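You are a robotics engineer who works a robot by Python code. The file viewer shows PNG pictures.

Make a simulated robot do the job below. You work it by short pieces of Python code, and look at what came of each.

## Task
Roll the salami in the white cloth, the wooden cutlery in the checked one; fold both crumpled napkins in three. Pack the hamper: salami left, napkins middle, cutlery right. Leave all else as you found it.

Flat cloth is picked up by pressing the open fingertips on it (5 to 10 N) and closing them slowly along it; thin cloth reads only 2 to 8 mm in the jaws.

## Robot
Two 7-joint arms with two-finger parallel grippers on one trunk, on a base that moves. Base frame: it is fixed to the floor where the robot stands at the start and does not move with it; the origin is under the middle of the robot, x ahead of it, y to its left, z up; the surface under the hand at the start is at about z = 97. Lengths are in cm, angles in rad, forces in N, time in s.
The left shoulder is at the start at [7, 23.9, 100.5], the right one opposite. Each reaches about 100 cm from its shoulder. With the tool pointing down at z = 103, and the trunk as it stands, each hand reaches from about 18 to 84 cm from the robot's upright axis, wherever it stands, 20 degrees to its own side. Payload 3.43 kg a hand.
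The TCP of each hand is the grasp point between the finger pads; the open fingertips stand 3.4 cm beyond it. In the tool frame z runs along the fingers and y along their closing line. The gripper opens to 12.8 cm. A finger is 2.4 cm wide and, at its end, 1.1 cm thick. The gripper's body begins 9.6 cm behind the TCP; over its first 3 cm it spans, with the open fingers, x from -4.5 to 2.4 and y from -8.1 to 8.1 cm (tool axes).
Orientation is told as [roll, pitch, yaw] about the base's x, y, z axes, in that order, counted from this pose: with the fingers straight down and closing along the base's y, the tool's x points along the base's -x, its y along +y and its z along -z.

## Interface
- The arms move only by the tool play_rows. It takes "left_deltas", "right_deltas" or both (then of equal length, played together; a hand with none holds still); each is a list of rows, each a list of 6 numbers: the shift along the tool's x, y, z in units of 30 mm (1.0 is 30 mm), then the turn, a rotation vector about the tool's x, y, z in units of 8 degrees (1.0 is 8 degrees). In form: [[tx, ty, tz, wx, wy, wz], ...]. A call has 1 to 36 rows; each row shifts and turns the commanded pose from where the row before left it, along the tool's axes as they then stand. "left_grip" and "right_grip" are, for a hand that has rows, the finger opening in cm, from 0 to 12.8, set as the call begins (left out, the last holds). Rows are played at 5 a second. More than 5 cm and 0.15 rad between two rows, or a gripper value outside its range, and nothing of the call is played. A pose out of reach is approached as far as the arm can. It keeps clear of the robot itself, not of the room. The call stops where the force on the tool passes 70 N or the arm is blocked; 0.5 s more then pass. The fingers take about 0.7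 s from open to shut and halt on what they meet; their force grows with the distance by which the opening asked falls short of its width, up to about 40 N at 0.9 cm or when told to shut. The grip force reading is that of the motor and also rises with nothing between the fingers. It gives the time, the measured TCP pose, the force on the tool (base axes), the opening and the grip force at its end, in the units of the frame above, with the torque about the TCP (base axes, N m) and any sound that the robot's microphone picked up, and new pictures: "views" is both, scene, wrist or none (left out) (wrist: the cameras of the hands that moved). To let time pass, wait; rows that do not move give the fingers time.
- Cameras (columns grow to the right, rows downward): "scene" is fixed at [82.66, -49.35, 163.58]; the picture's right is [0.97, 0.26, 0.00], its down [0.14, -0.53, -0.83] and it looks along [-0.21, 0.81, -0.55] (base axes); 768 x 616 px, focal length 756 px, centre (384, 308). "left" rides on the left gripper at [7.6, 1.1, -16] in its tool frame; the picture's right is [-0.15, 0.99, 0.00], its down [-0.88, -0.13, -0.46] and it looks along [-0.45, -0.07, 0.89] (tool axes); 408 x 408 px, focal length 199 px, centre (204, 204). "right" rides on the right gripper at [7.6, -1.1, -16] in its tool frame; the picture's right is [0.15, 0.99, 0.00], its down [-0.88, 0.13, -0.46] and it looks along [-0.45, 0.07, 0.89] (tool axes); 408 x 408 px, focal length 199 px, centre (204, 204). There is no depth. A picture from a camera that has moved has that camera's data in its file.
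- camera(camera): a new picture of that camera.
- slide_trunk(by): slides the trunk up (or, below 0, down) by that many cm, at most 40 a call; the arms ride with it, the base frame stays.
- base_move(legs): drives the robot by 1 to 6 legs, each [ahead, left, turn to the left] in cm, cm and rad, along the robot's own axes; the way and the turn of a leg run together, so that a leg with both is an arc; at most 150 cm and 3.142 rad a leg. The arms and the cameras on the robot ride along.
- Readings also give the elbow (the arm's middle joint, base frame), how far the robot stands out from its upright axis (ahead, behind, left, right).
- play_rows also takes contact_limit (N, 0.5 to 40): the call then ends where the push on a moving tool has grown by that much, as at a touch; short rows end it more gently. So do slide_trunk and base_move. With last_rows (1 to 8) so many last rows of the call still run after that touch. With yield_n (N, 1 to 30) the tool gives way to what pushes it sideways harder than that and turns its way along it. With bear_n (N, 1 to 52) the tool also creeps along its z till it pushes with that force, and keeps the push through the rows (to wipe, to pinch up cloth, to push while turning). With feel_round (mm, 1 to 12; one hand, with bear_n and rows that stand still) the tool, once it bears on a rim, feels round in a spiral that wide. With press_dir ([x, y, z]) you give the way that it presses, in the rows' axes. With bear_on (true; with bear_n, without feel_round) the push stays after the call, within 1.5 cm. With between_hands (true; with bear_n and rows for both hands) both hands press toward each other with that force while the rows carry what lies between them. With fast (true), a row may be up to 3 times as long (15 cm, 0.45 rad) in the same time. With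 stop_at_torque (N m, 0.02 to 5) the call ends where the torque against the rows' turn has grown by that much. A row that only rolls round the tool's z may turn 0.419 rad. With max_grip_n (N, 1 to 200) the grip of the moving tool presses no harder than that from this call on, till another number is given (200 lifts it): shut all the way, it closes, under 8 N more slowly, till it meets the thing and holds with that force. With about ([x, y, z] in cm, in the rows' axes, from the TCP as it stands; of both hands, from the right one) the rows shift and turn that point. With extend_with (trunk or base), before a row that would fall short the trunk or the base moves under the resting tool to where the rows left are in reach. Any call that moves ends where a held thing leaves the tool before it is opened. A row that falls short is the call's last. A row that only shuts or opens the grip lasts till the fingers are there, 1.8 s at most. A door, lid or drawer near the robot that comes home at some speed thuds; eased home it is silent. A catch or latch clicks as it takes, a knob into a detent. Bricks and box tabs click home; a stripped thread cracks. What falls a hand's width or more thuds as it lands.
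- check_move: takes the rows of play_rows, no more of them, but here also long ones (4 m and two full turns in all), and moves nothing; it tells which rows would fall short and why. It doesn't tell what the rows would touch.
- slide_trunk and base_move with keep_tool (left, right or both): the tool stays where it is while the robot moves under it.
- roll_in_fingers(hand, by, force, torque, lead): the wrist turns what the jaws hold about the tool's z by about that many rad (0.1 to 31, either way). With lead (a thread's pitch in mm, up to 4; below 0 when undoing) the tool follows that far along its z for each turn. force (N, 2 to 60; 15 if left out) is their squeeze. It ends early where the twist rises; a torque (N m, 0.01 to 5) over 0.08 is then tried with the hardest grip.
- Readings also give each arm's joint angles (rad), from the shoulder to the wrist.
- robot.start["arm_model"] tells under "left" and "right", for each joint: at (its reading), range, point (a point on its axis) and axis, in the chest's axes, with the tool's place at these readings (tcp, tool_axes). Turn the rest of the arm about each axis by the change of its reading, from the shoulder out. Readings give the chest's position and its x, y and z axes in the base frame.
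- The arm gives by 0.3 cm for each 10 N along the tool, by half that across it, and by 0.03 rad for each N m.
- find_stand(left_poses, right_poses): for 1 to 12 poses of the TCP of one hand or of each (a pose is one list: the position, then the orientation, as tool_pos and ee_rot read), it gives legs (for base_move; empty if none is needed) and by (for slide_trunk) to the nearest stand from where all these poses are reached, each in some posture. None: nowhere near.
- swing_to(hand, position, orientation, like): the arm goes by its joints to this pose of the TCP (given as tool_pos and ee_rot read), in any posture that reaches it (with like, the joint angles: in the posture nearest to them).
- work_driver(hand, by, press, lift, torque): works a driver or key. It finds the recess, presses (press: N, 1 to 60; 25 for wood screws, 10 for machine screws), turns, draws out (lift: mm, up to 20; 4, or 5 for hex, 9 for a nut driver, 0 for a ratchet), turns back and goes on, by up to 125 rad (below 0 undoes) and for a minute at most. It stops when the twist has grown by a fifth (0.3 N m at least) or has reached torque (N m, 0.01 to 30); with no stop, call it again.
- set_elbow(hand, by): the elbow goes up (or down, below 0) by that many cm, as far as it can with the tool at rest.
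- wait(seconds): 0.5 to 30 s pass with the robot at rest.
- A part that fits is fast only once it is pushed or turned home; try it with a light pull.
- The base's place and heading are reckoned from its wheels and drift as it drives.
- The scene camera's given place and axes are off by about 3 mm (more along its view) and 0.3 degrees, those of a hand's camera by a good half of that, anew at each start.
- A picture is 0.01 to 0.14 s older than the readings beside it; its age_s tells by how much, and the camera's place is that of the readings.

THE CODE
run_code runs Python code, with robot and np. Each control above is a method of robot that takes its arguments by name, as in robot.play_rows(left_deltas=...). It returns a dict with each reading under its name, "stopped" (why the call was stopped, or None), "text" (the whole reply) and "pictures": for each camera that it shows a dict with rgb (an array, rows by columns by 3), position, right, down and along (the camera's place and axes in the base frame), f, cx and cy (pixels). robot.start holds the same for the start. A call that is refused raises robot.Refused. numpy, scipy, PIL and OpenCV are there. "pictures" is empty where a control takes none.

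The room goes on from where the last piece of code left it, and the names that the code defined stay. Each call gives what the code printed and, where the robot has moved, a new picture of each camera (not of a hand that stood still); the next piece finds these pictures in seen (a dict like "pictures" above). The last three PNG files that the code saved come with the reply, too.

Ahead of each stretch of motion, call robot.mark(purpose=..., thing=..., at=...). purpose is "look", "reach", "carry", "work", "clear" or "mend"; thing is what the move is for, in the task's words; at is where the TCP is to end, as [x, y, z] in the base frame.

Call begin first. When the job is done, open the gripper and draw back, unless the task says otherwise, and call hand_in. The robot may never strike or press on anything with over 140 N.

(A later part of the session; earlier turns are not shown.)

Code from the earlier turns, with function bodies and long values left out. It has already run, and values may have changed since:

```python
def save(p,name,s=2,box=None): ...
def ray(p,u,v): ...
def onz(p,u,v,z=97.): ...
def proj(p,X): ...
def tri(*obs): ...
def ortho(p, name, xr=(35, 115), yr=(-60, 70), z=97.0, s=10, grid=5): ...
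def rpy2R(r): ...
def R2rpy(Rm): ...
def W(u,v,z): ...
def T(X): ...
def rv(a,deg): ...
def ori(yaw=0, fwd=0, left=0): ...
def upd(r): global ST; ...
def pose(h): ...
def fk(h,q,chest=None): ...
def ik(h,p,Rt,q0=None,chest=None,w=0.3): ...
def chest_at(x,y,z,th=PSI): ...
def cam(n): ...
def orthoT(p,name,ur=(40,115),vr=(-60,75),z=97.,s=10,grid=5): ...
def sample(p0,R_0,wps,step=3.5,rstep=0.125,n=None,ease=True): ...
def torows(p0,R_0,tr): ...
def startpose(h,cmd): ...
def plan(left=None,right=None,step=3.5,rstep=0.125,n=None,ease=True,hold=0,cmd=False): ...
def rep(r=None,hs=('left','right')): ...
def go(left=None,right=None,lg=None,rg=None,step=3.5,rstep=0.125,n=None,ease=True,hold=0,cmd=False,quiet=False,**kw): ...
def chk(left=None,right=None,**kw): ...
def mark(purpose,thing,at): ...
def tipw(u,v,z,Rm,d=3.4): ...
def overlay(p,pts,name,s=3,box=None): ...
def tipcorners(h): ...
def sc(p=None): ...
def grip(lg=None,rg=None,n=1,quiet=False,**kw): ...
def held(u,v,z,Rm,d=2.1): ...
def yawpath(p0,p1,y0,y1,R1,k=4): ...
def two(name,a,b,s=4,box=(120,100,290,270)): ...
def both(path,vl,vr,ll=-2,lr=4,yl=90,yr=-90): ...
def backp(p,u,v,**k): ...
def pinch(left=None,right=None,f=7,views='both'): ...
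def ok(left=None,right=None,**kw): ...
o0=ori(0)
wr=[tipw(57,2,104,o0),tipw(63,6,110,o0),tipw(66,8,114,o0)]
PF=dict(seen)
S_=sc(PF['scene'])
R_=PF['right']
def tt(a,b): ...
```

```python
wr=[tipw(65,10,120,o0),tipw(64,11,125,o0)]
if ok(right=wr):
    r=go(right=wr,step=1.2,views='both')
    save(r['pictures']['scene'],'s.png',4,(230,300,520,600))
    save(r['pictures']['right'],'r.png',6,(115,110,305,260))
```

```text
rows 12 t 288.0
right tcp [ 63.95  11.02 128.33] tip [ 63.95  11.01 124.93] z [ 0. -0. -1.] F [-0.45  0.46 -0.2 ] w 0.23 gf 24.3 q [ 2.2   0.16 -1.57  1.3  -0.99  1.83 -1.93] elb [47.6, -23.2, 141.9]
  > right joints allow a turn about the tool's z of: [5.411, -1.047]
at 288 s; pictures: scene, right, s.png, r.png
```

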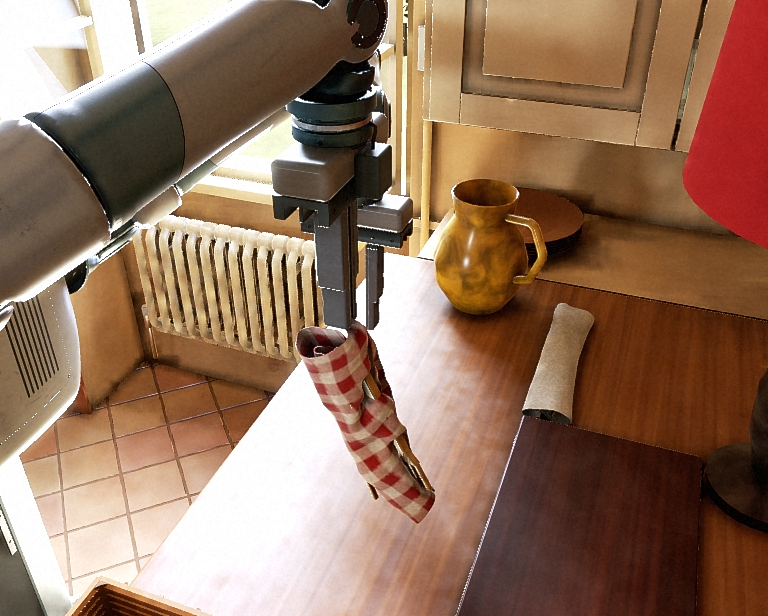

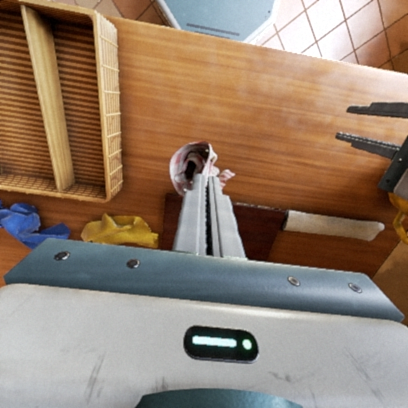

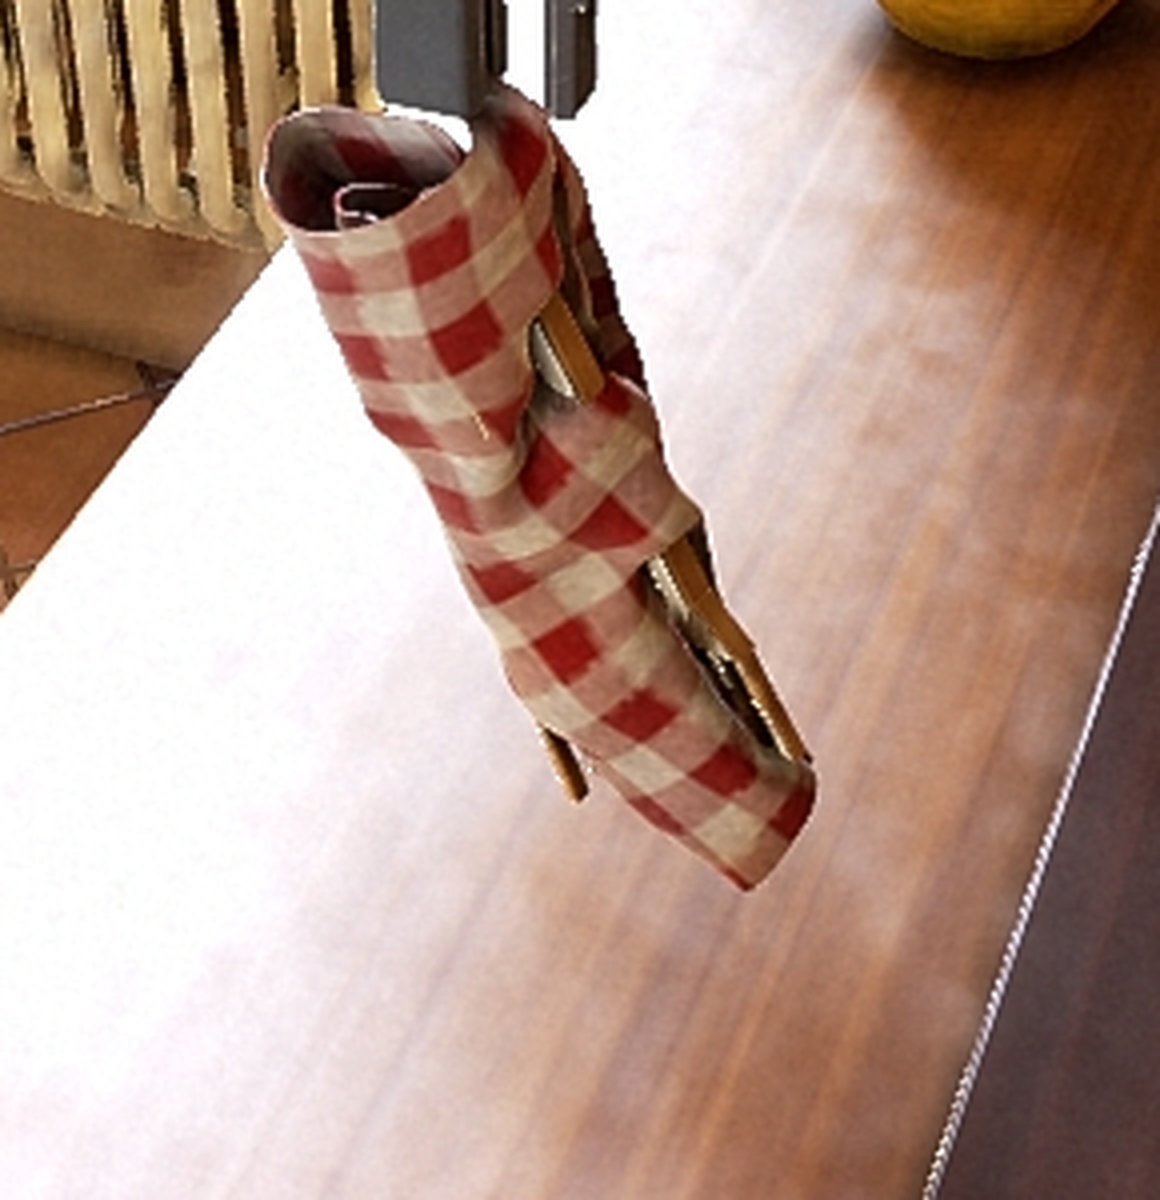

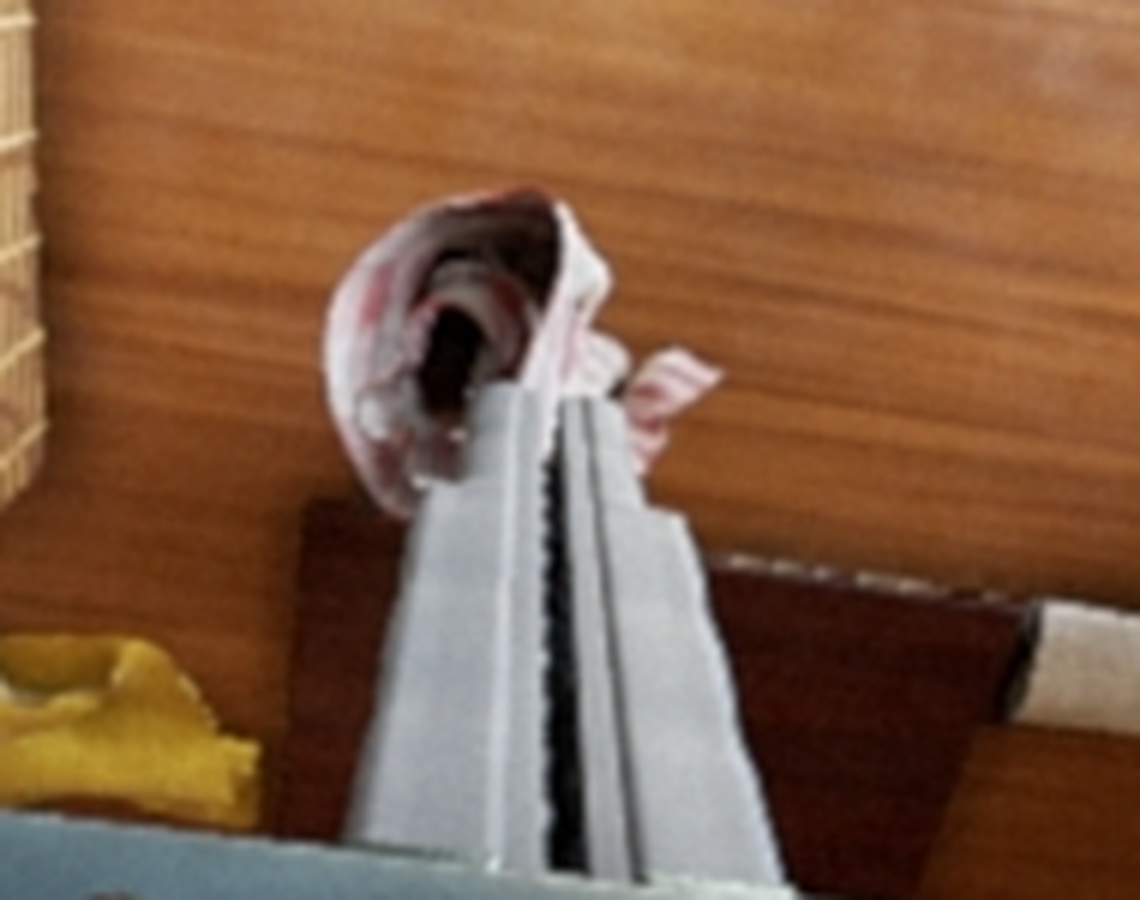

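```python
print('corner before',tt((S_,436.4,481.7),(R_,262.5,159.5)))
wr=[tipw(63,12,119,o0),tipw(61,7,112,o0),tipw(60,2,106,o0)]
if ok(right=wr):
    r=go(right=wr,step=1.5,views='both')
    save(r['pictures']['scene'],'s.png',5,(220,420,490,616))
    save(r['pictures']['right'],'r.png',5,(115,110,355,270))
```

```text
corner before (array([68.9, 21.8, 93.8]), 2.44)
rows 17 t 293.6
right tcp [ 59.95   1.96 109.41] tip [ 59.96   1.95 106.01] z [ 0. -0. -1.] F [0.03 0.71 0.6 ] w 0.22 gf 24.8 q [ 2.02  0.46 -1.69  1.91 -1.17  1.52 -1.72] elb [47.8, -35.9, 133.5]
  > right joints allow a turn about the tool's z of: [5.236, -1.396]
at 294 s; pictures: scene, right, s.png, r.png
```

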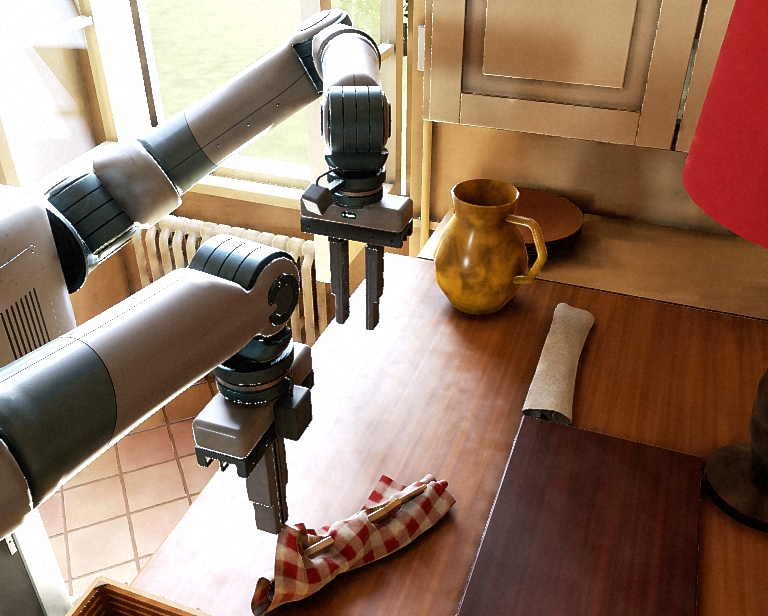

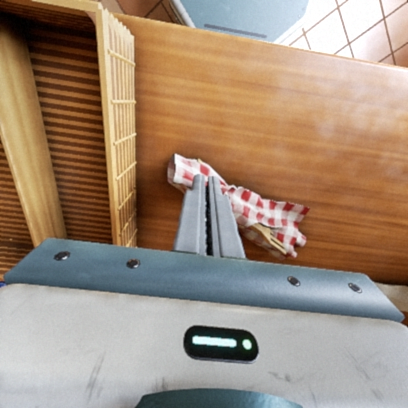

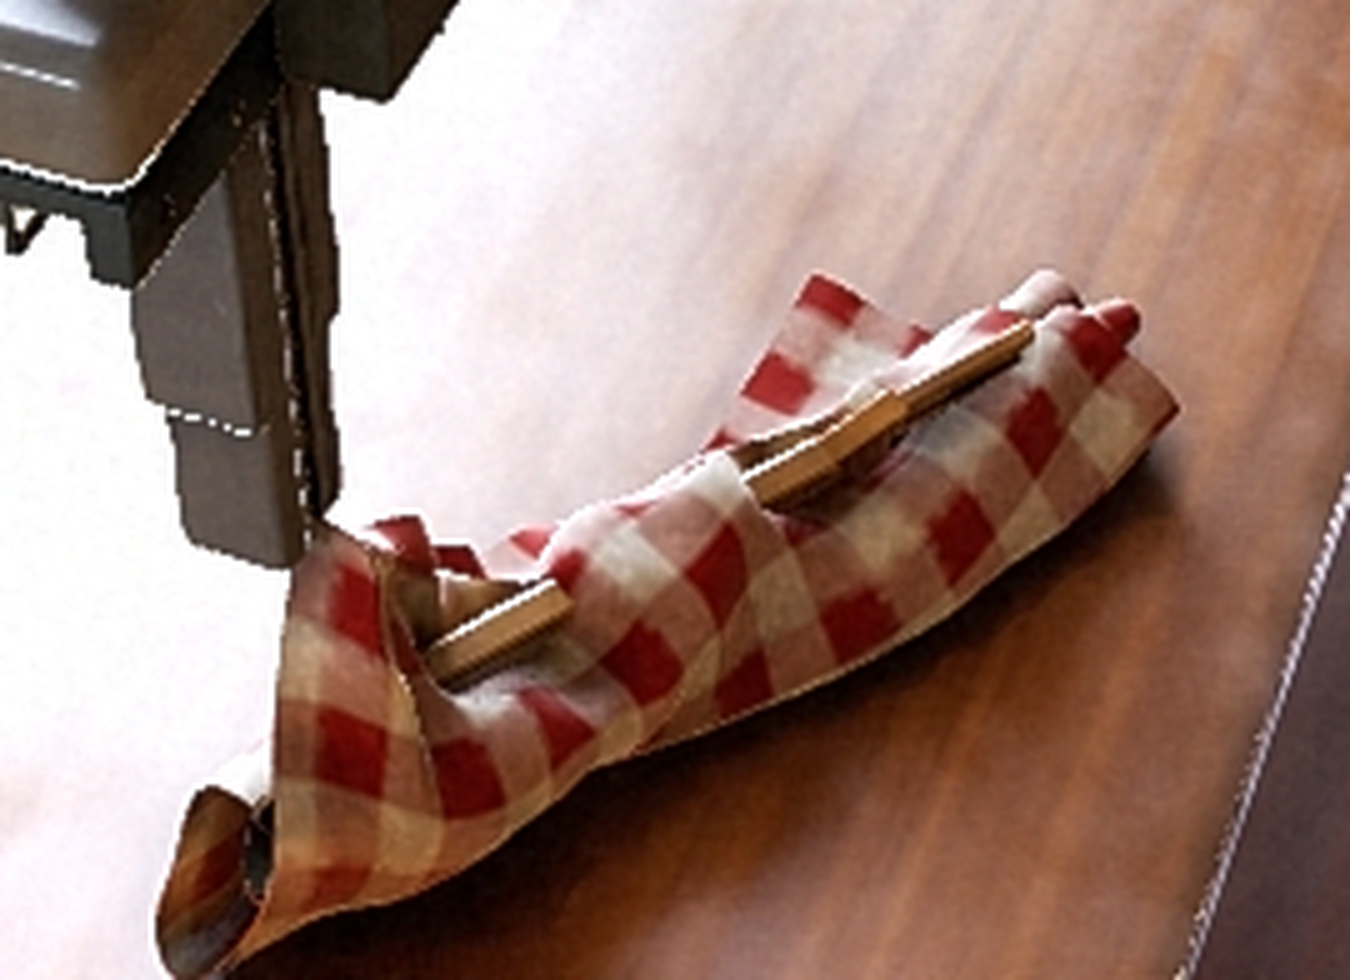

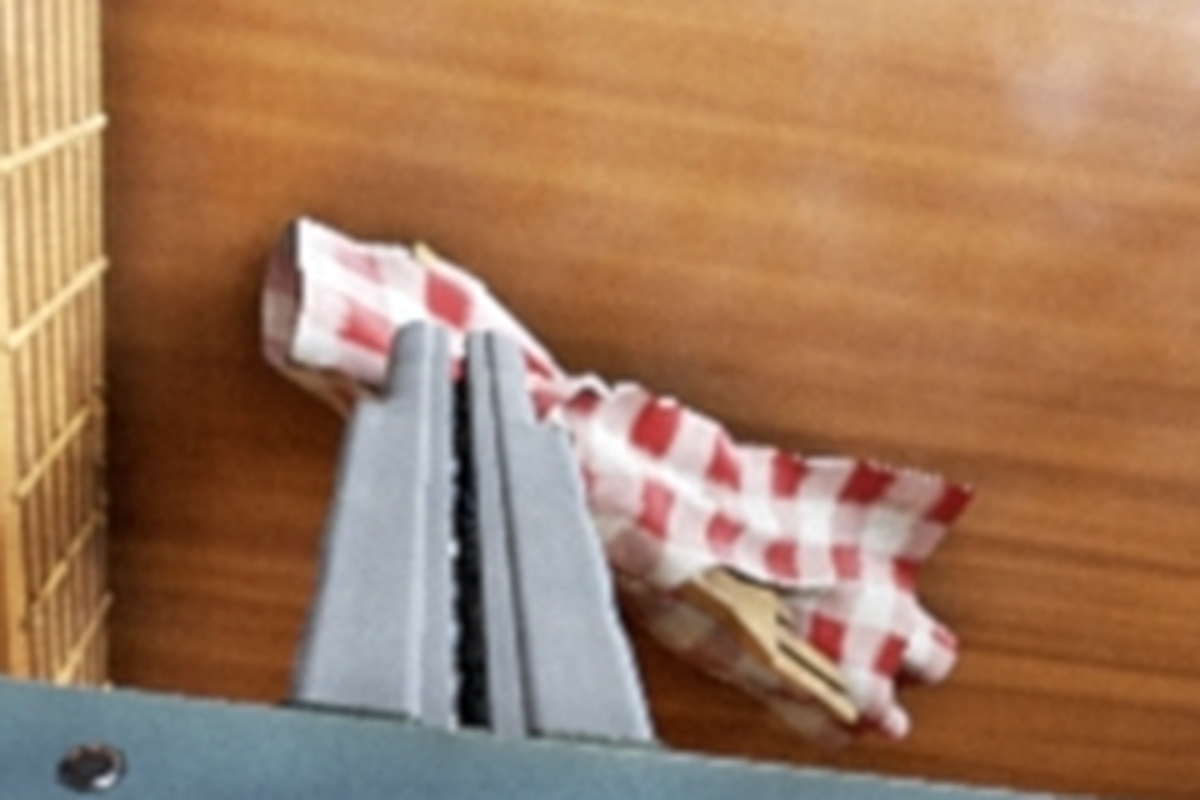

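```python
ps=sc(); pl=cam('left'); pr=cam('right')
save(ps,'s.png',3,(220,330,520,580))
two('w.png',pl,pr,2)
print(pose('left'),pose('right'))
```

```text
(array([ 59.09,  28.43, 111.46]), array([[-0.09, -1.  , -0.  ],
       [-0.99,  0.09, -0.04],
       [ 0.04,  0.  , -1.  ]])) (array([ 59.85,  -4.04, 109.41]), array([[-0.99,  0.1 ,  0.  ],
       [ 0.1 ,  0.99, -0.  ],
       [-0.  , -0.  , -1.  ]]))
at 294 s; pictures: s.png, w.png
```

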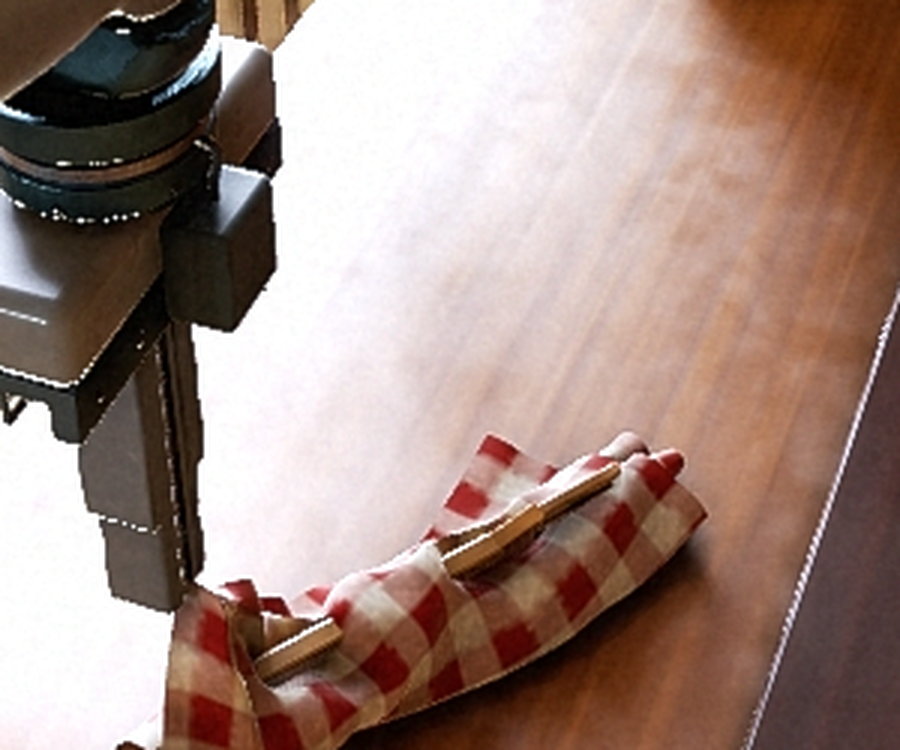

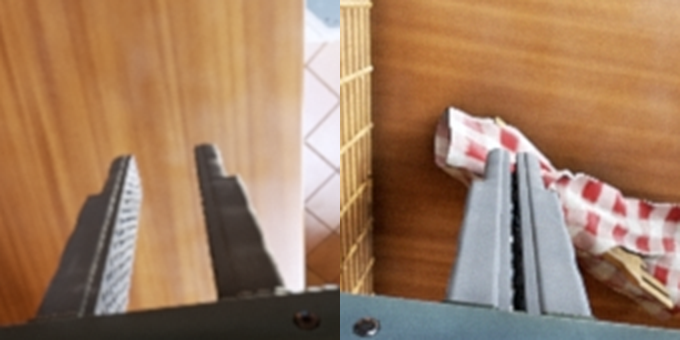

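```python
save(ps,'s.png',1.5)
save(pr,'r.png',5,(150,130,360,300))
save(ps,'s2.png',5,(240,450,480,616))
print(tt((ps,382.5,474.5),(pr,309.5,207.5)))
print(backp(ps,382.5,474.5,z_=97.2),backp(pr,309.5,207.5,z_=97.2))
```

```text
(array([64.9 , 19.87, 97.05]), 0.03)
[64.95 19.69 97.2 ] [64.84 19.8  97.2 ]
at 294 s; pictures: s.png, r.png, s2.png
```

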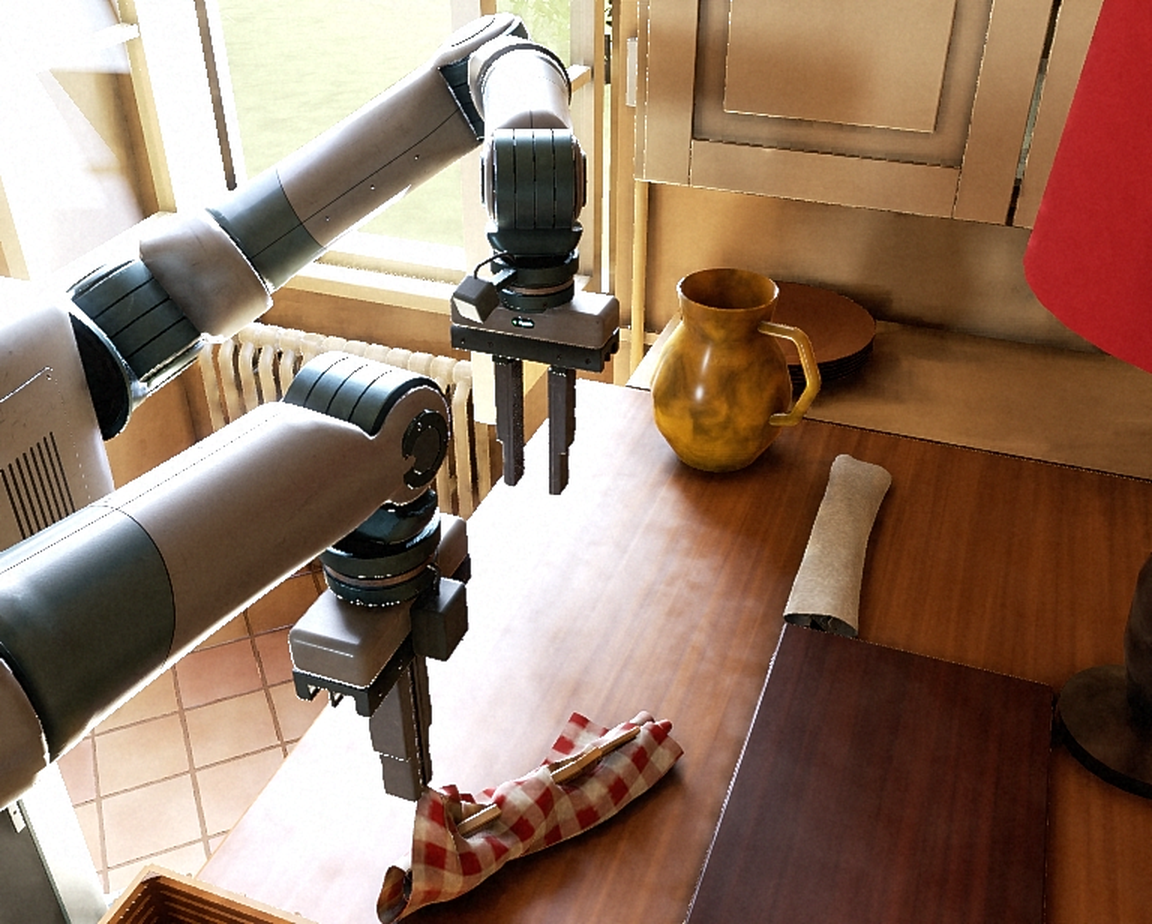

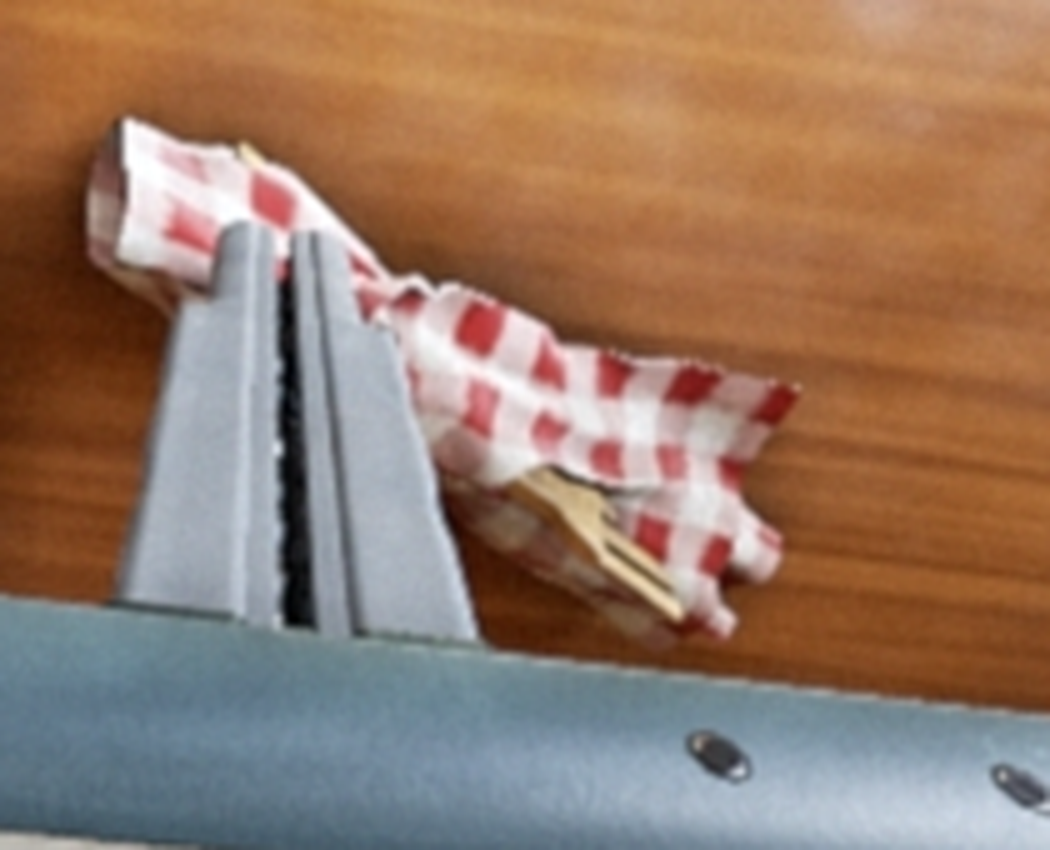

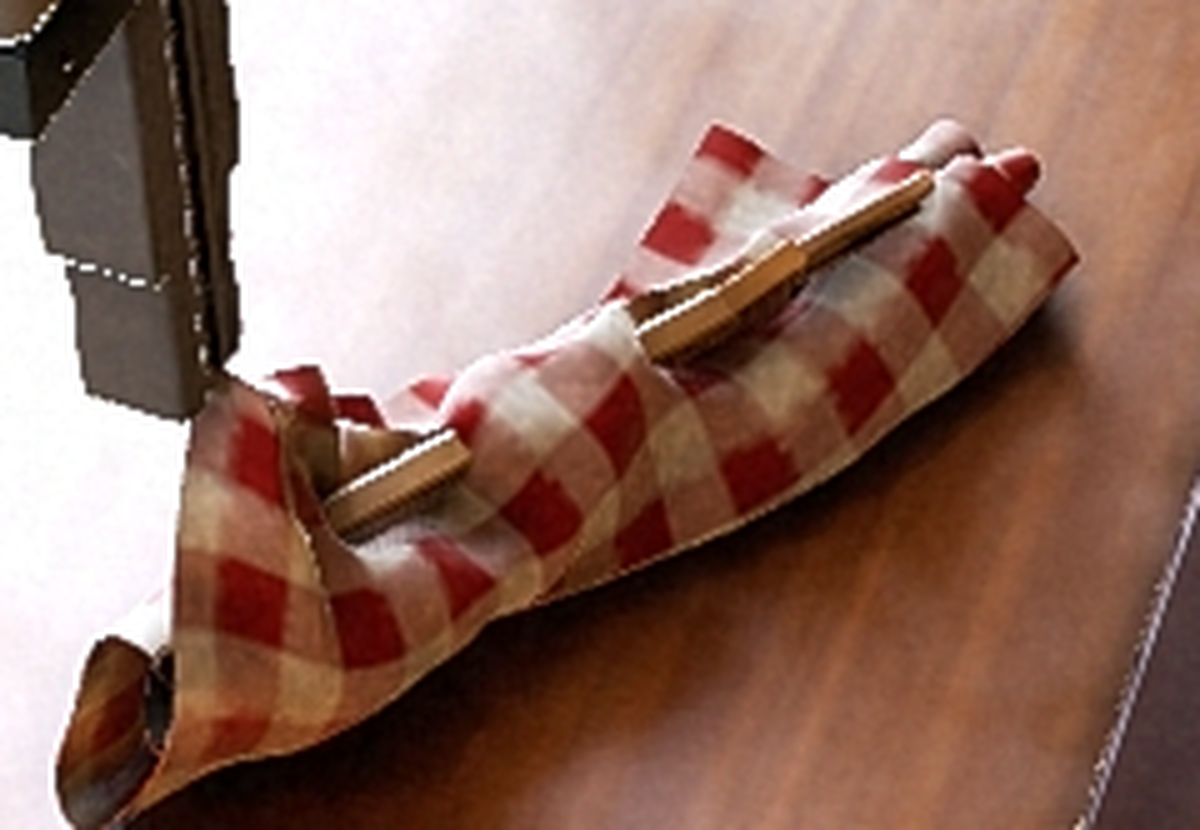

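```python
save(pr,'r.png',14,(235,205,320,270))
save(ps,'s2.png',12,(350,465,460,540))
A=tt((ps,426,485.5),(pr,286,253));B=tt((ps,400,499),(pr,270,239.5));C=tt((ps,368,517.5),(pr,253,227.5))
print(A,B,C)
d=A[0]-C[0];print(d/np.linalg.norm(d),np.linalg.norm(d))
print(T(pr['position']),T(ps['position']))
```

```text
(array([ 71.37,  16.53, 101.02]), 0.12) (array([ 69.32,  13.47, 100.99]), 0.05) (array([ 67.16,   9.94, 101.31]), 0.25)
[ 0.54  0.84 -0.04] 7.822961632226862
[ 52.28   0.86 125.44] [ 87.83 -40.6  163.58]
at 294 s; pictures: r.png, s2.png
```

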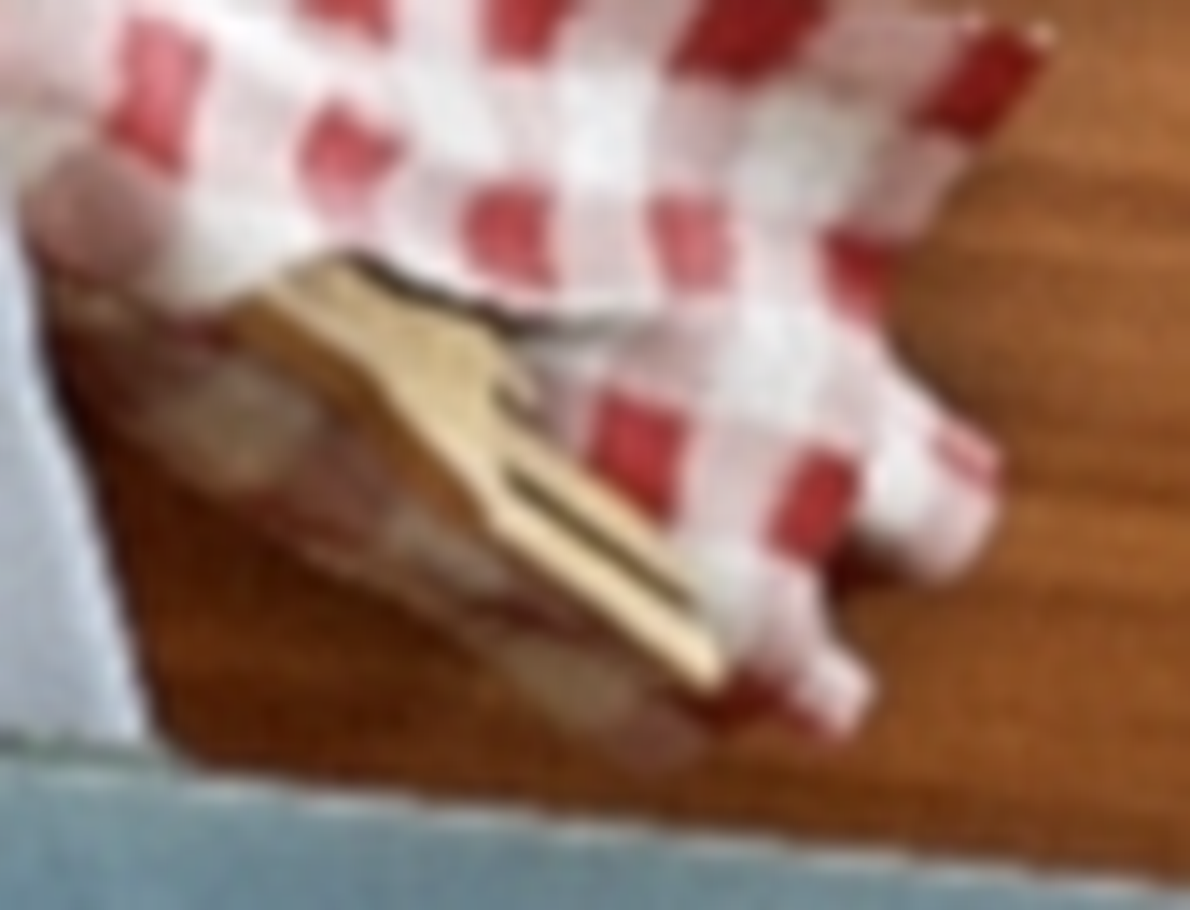

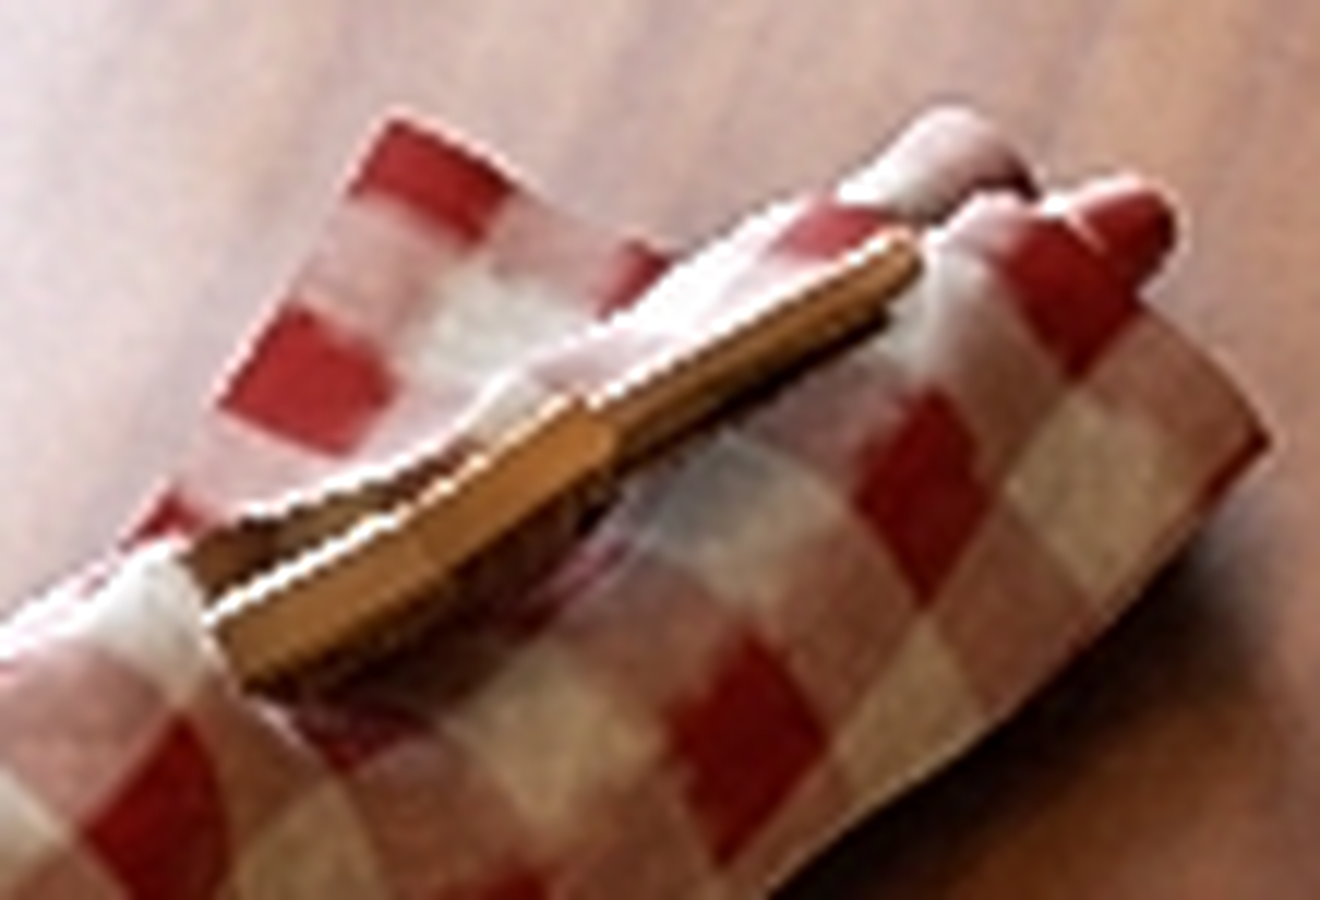

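```python
from scipy.spatial import cKDTree
def _box(x,y,z,s=.8):
    g=np.meshgrid(*[np.linspace(a,b,max(2,int((b-a)/s)+1)) for a,b in(x,y,z)]);return np.c_[[k.ravel() for k in g]].T
def handpts(h,p,Rm,w=2):
    sg=1 if h=='left' else -1
    P=[_box((-1.4,1.4),(-w/2-1.8,w/2+1.8),(-9.6,3.4)),_box((-4.5,2.4),(-8.1,8.1),(-15,-9.6)),_box((-6,-3),(-2.5,2.5),(-17,-10)),_box((4,10.5),(sg*1.1-2.5,sg*1.1+2.5),(-20,-14))]
    c=_box((-5,5),(-5,5),(-29,-15));P.append(c[np.hypot(c[:,0],c[:,1])<5])
    return np.vstack(P)@Rm.T+p
def clr(a,b):
    return cKDTree(handpts('left',a[0],a[1])).query(handpts('right',b[0],b[1]))[0].min()
a=np.array([.54,.84]);n=np.array([.84,-.54])
for ta,tn in[(20,15),(25,15),(30,15),(25,25)]:
    t=-ta*a-tn*n;R_=ori(57,*t)
    wp=tipw(69.3,14.0,100.6,R_)
    print(ta,tn,clr(wp,pose('right')),clr(wp,tipw(60,2,106,ori(20))),ok([tipw(70.5,15,105,R_),wp]))
print(ok(None,[tipw(60,2,106,ori(20))]))
```

```text
20 15 3.899863973370703 5.13316281364321 True
25 15 5.130329893607623 6.877339288731159 True
30 15 6.6169954895973175 8.651909774785182 True
25 25 7.7249559970635415 8.10127137417065 True
True
at 294 s; pictures: scene
```

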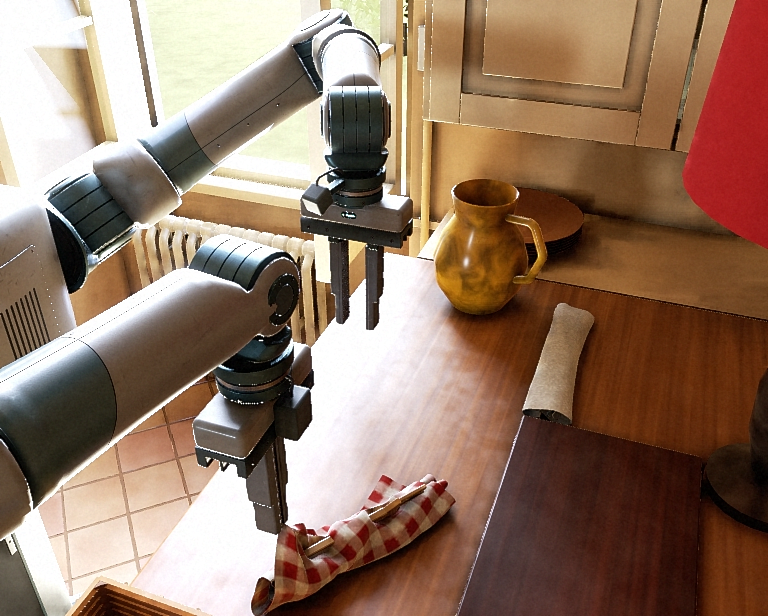

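```python
t=-22*a-22*n;Rf=ori(57,*t)
G=np.array([69.15,13.5,100.5])
zt=T(Rf[:,2])
mark('mend','wooden fork stuck in the checked cloth',tipw(*G,Rf)[0])
wps=[tipw(67,22,108,ori(70,*(t*.6))),tipw(*(G-zt*3.2),Rf)]
if ok(wps): r=go(left=wps,lg=2.4,views='both')
pl=r['pictures']['left'];ps=sc(r['pictures']['scene']);pr=cam('right')
save(pl,'l.png',5,(110,90,310,290))
save(ps,'s2.png',5,(240,430,480,616))
```

```text
rows 10 t 297.4
left tcp [ 72.5   14.18 106.16] tip [ 70.79  13.82 103.24] z [-0.5  -0.11 -0.86] F [-0.68 -0.27 -1.3 ] w 2.39 gf 0.1 q [ 1.79  0.17 -1.74  0.94 -0.87  1.88 -1.31] elb [60.5, 31.6, 125.3]
  > left joints allow a turn about the tool's z of: [1.745, -4.712]
at 298 s; pictures: scene, left, l.png, s2.png
```

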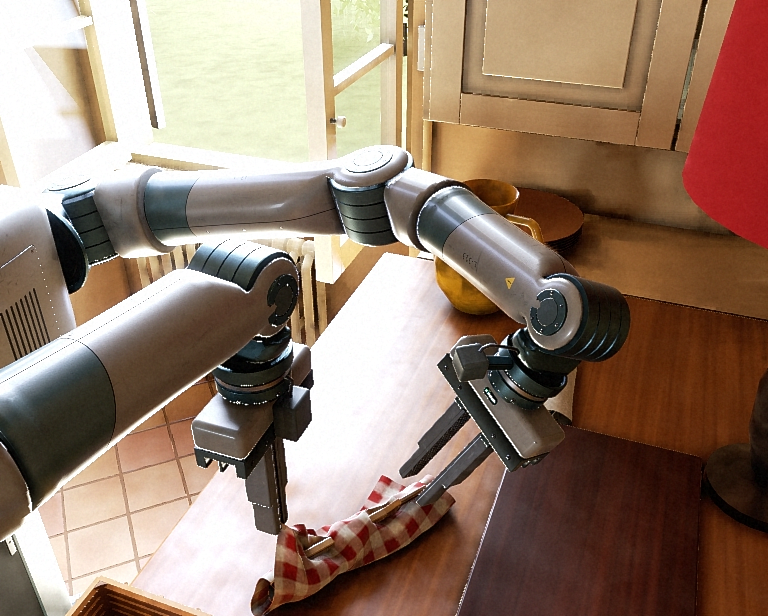

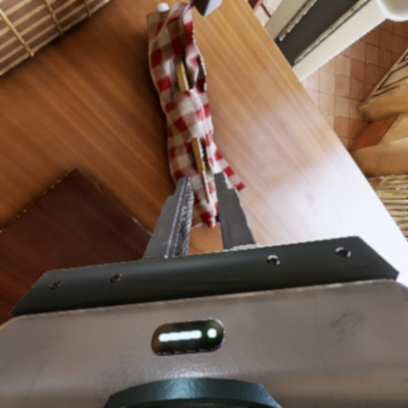

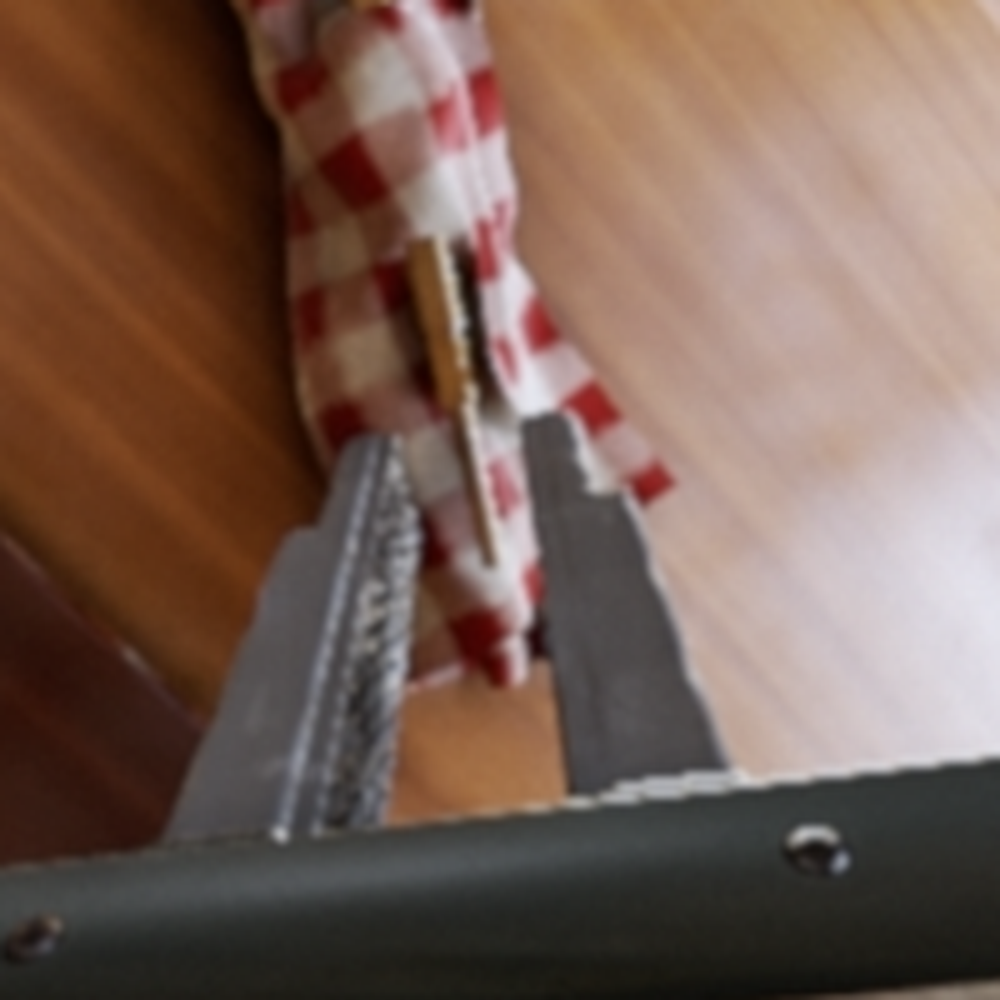

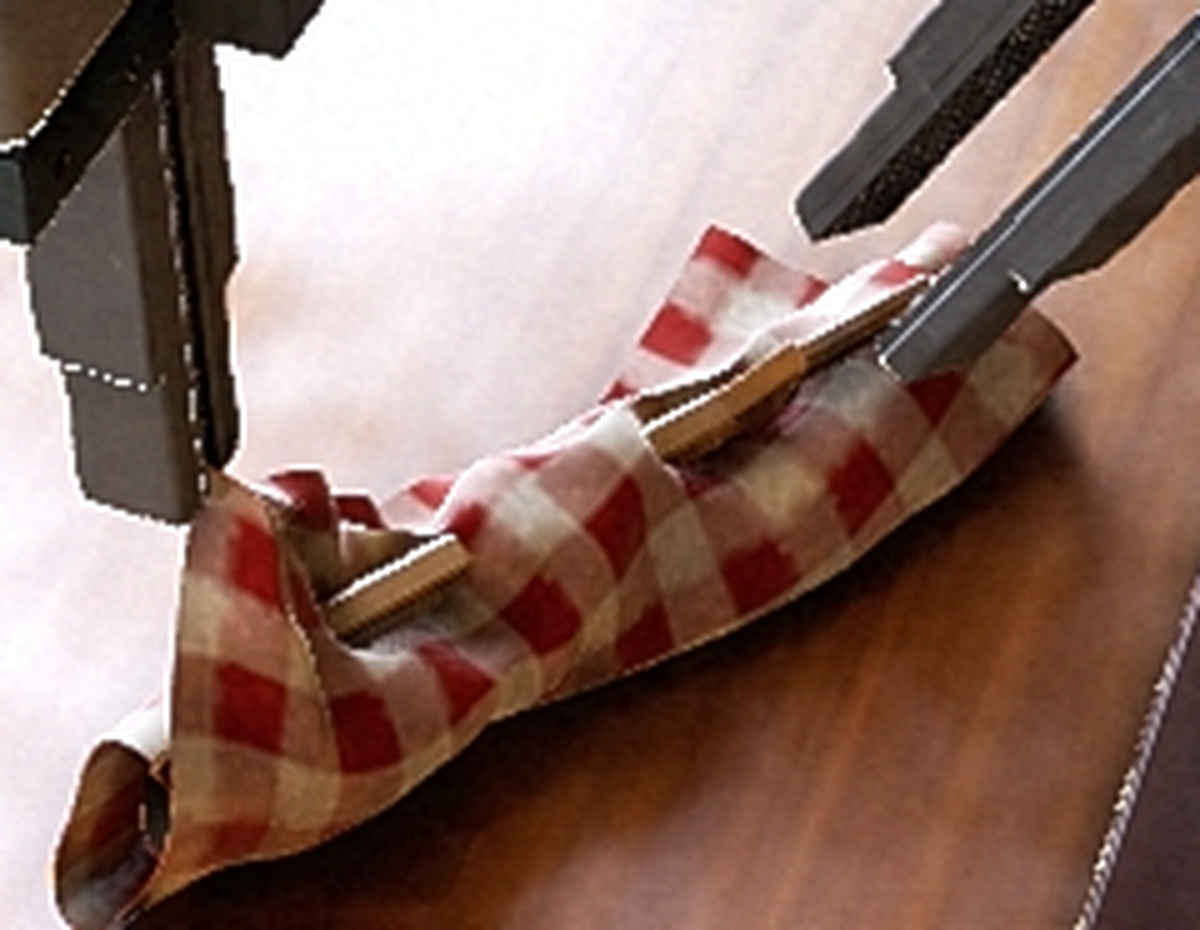

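```python
print(tt((pl,208.3,203),(ps,426,485.5)),tt((pl,202,171),(ps,400,499)),tt((pl,196,137.5),(ps,369,517.5)))
def tipc(wp,w):
    p,Rm=wp[:2];w=w/2
    return [p+Rm@np.array([x,sg*y,3.4]) for x in(-1.2,1.2) for sg in(-1,1) for y in(w,w+1.1)]
G=np.array([68.75,13.0,100.65])
overlay(pl,tipc(tipw(*G,Rf),1.8),'l.png',6,(130,0,260,230))
```

```text
(array([ 71.42,  15.99, 101.44]), 0.06) (array([ 69.48,  12.87, 101.77]), 0.07) (array([ 67.11,   9.82, 101.18]), 0.06)
at 298 s; pictures: l.png
```

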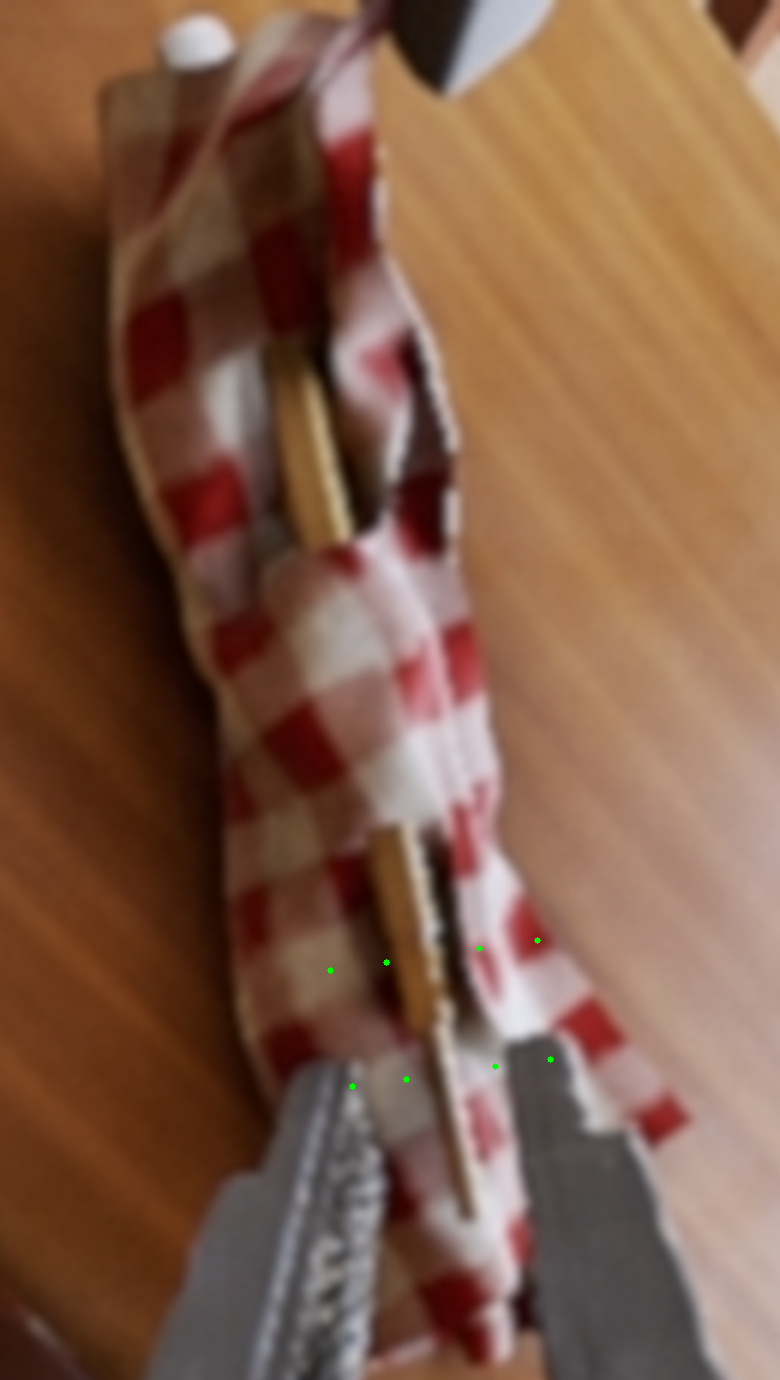

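```python
G=np.array([68.85,12.7,100.75])
r=go(left=[tipw(*G,Rf)],lg=1.7,step=1.0,contact_limit=4,views='both')
pl=r['pictures']['left'];ps=sc(r['pictures']['scene']);pr=cam('right')
save(pl,'l.png',6,(130,100,280,260))
save(ps,'s2.png',8,(330,450,480,570))
save(pr,'r.png',10,(225,185,330,280))
```

```text
rows 5 t 300.3
left tcp [ 70.56  13.07 103.7 ] tip [ 68.83  12.69 100.79] z [-0.51 -0.11 -0.85] F [-0.79 -0.18 -0.6 ] w 1.79 gf 0.1 q [ 1.78  0.2  -1.77  1.06 -0.84  1.79 -1.27] elb [60.6, 32.8, 124.7]
  > left joints allow a turn about the tool's z of: [1.745, -4.538]
at 300 s; pictures: scene, left, l.png, s2.png, r.png
```

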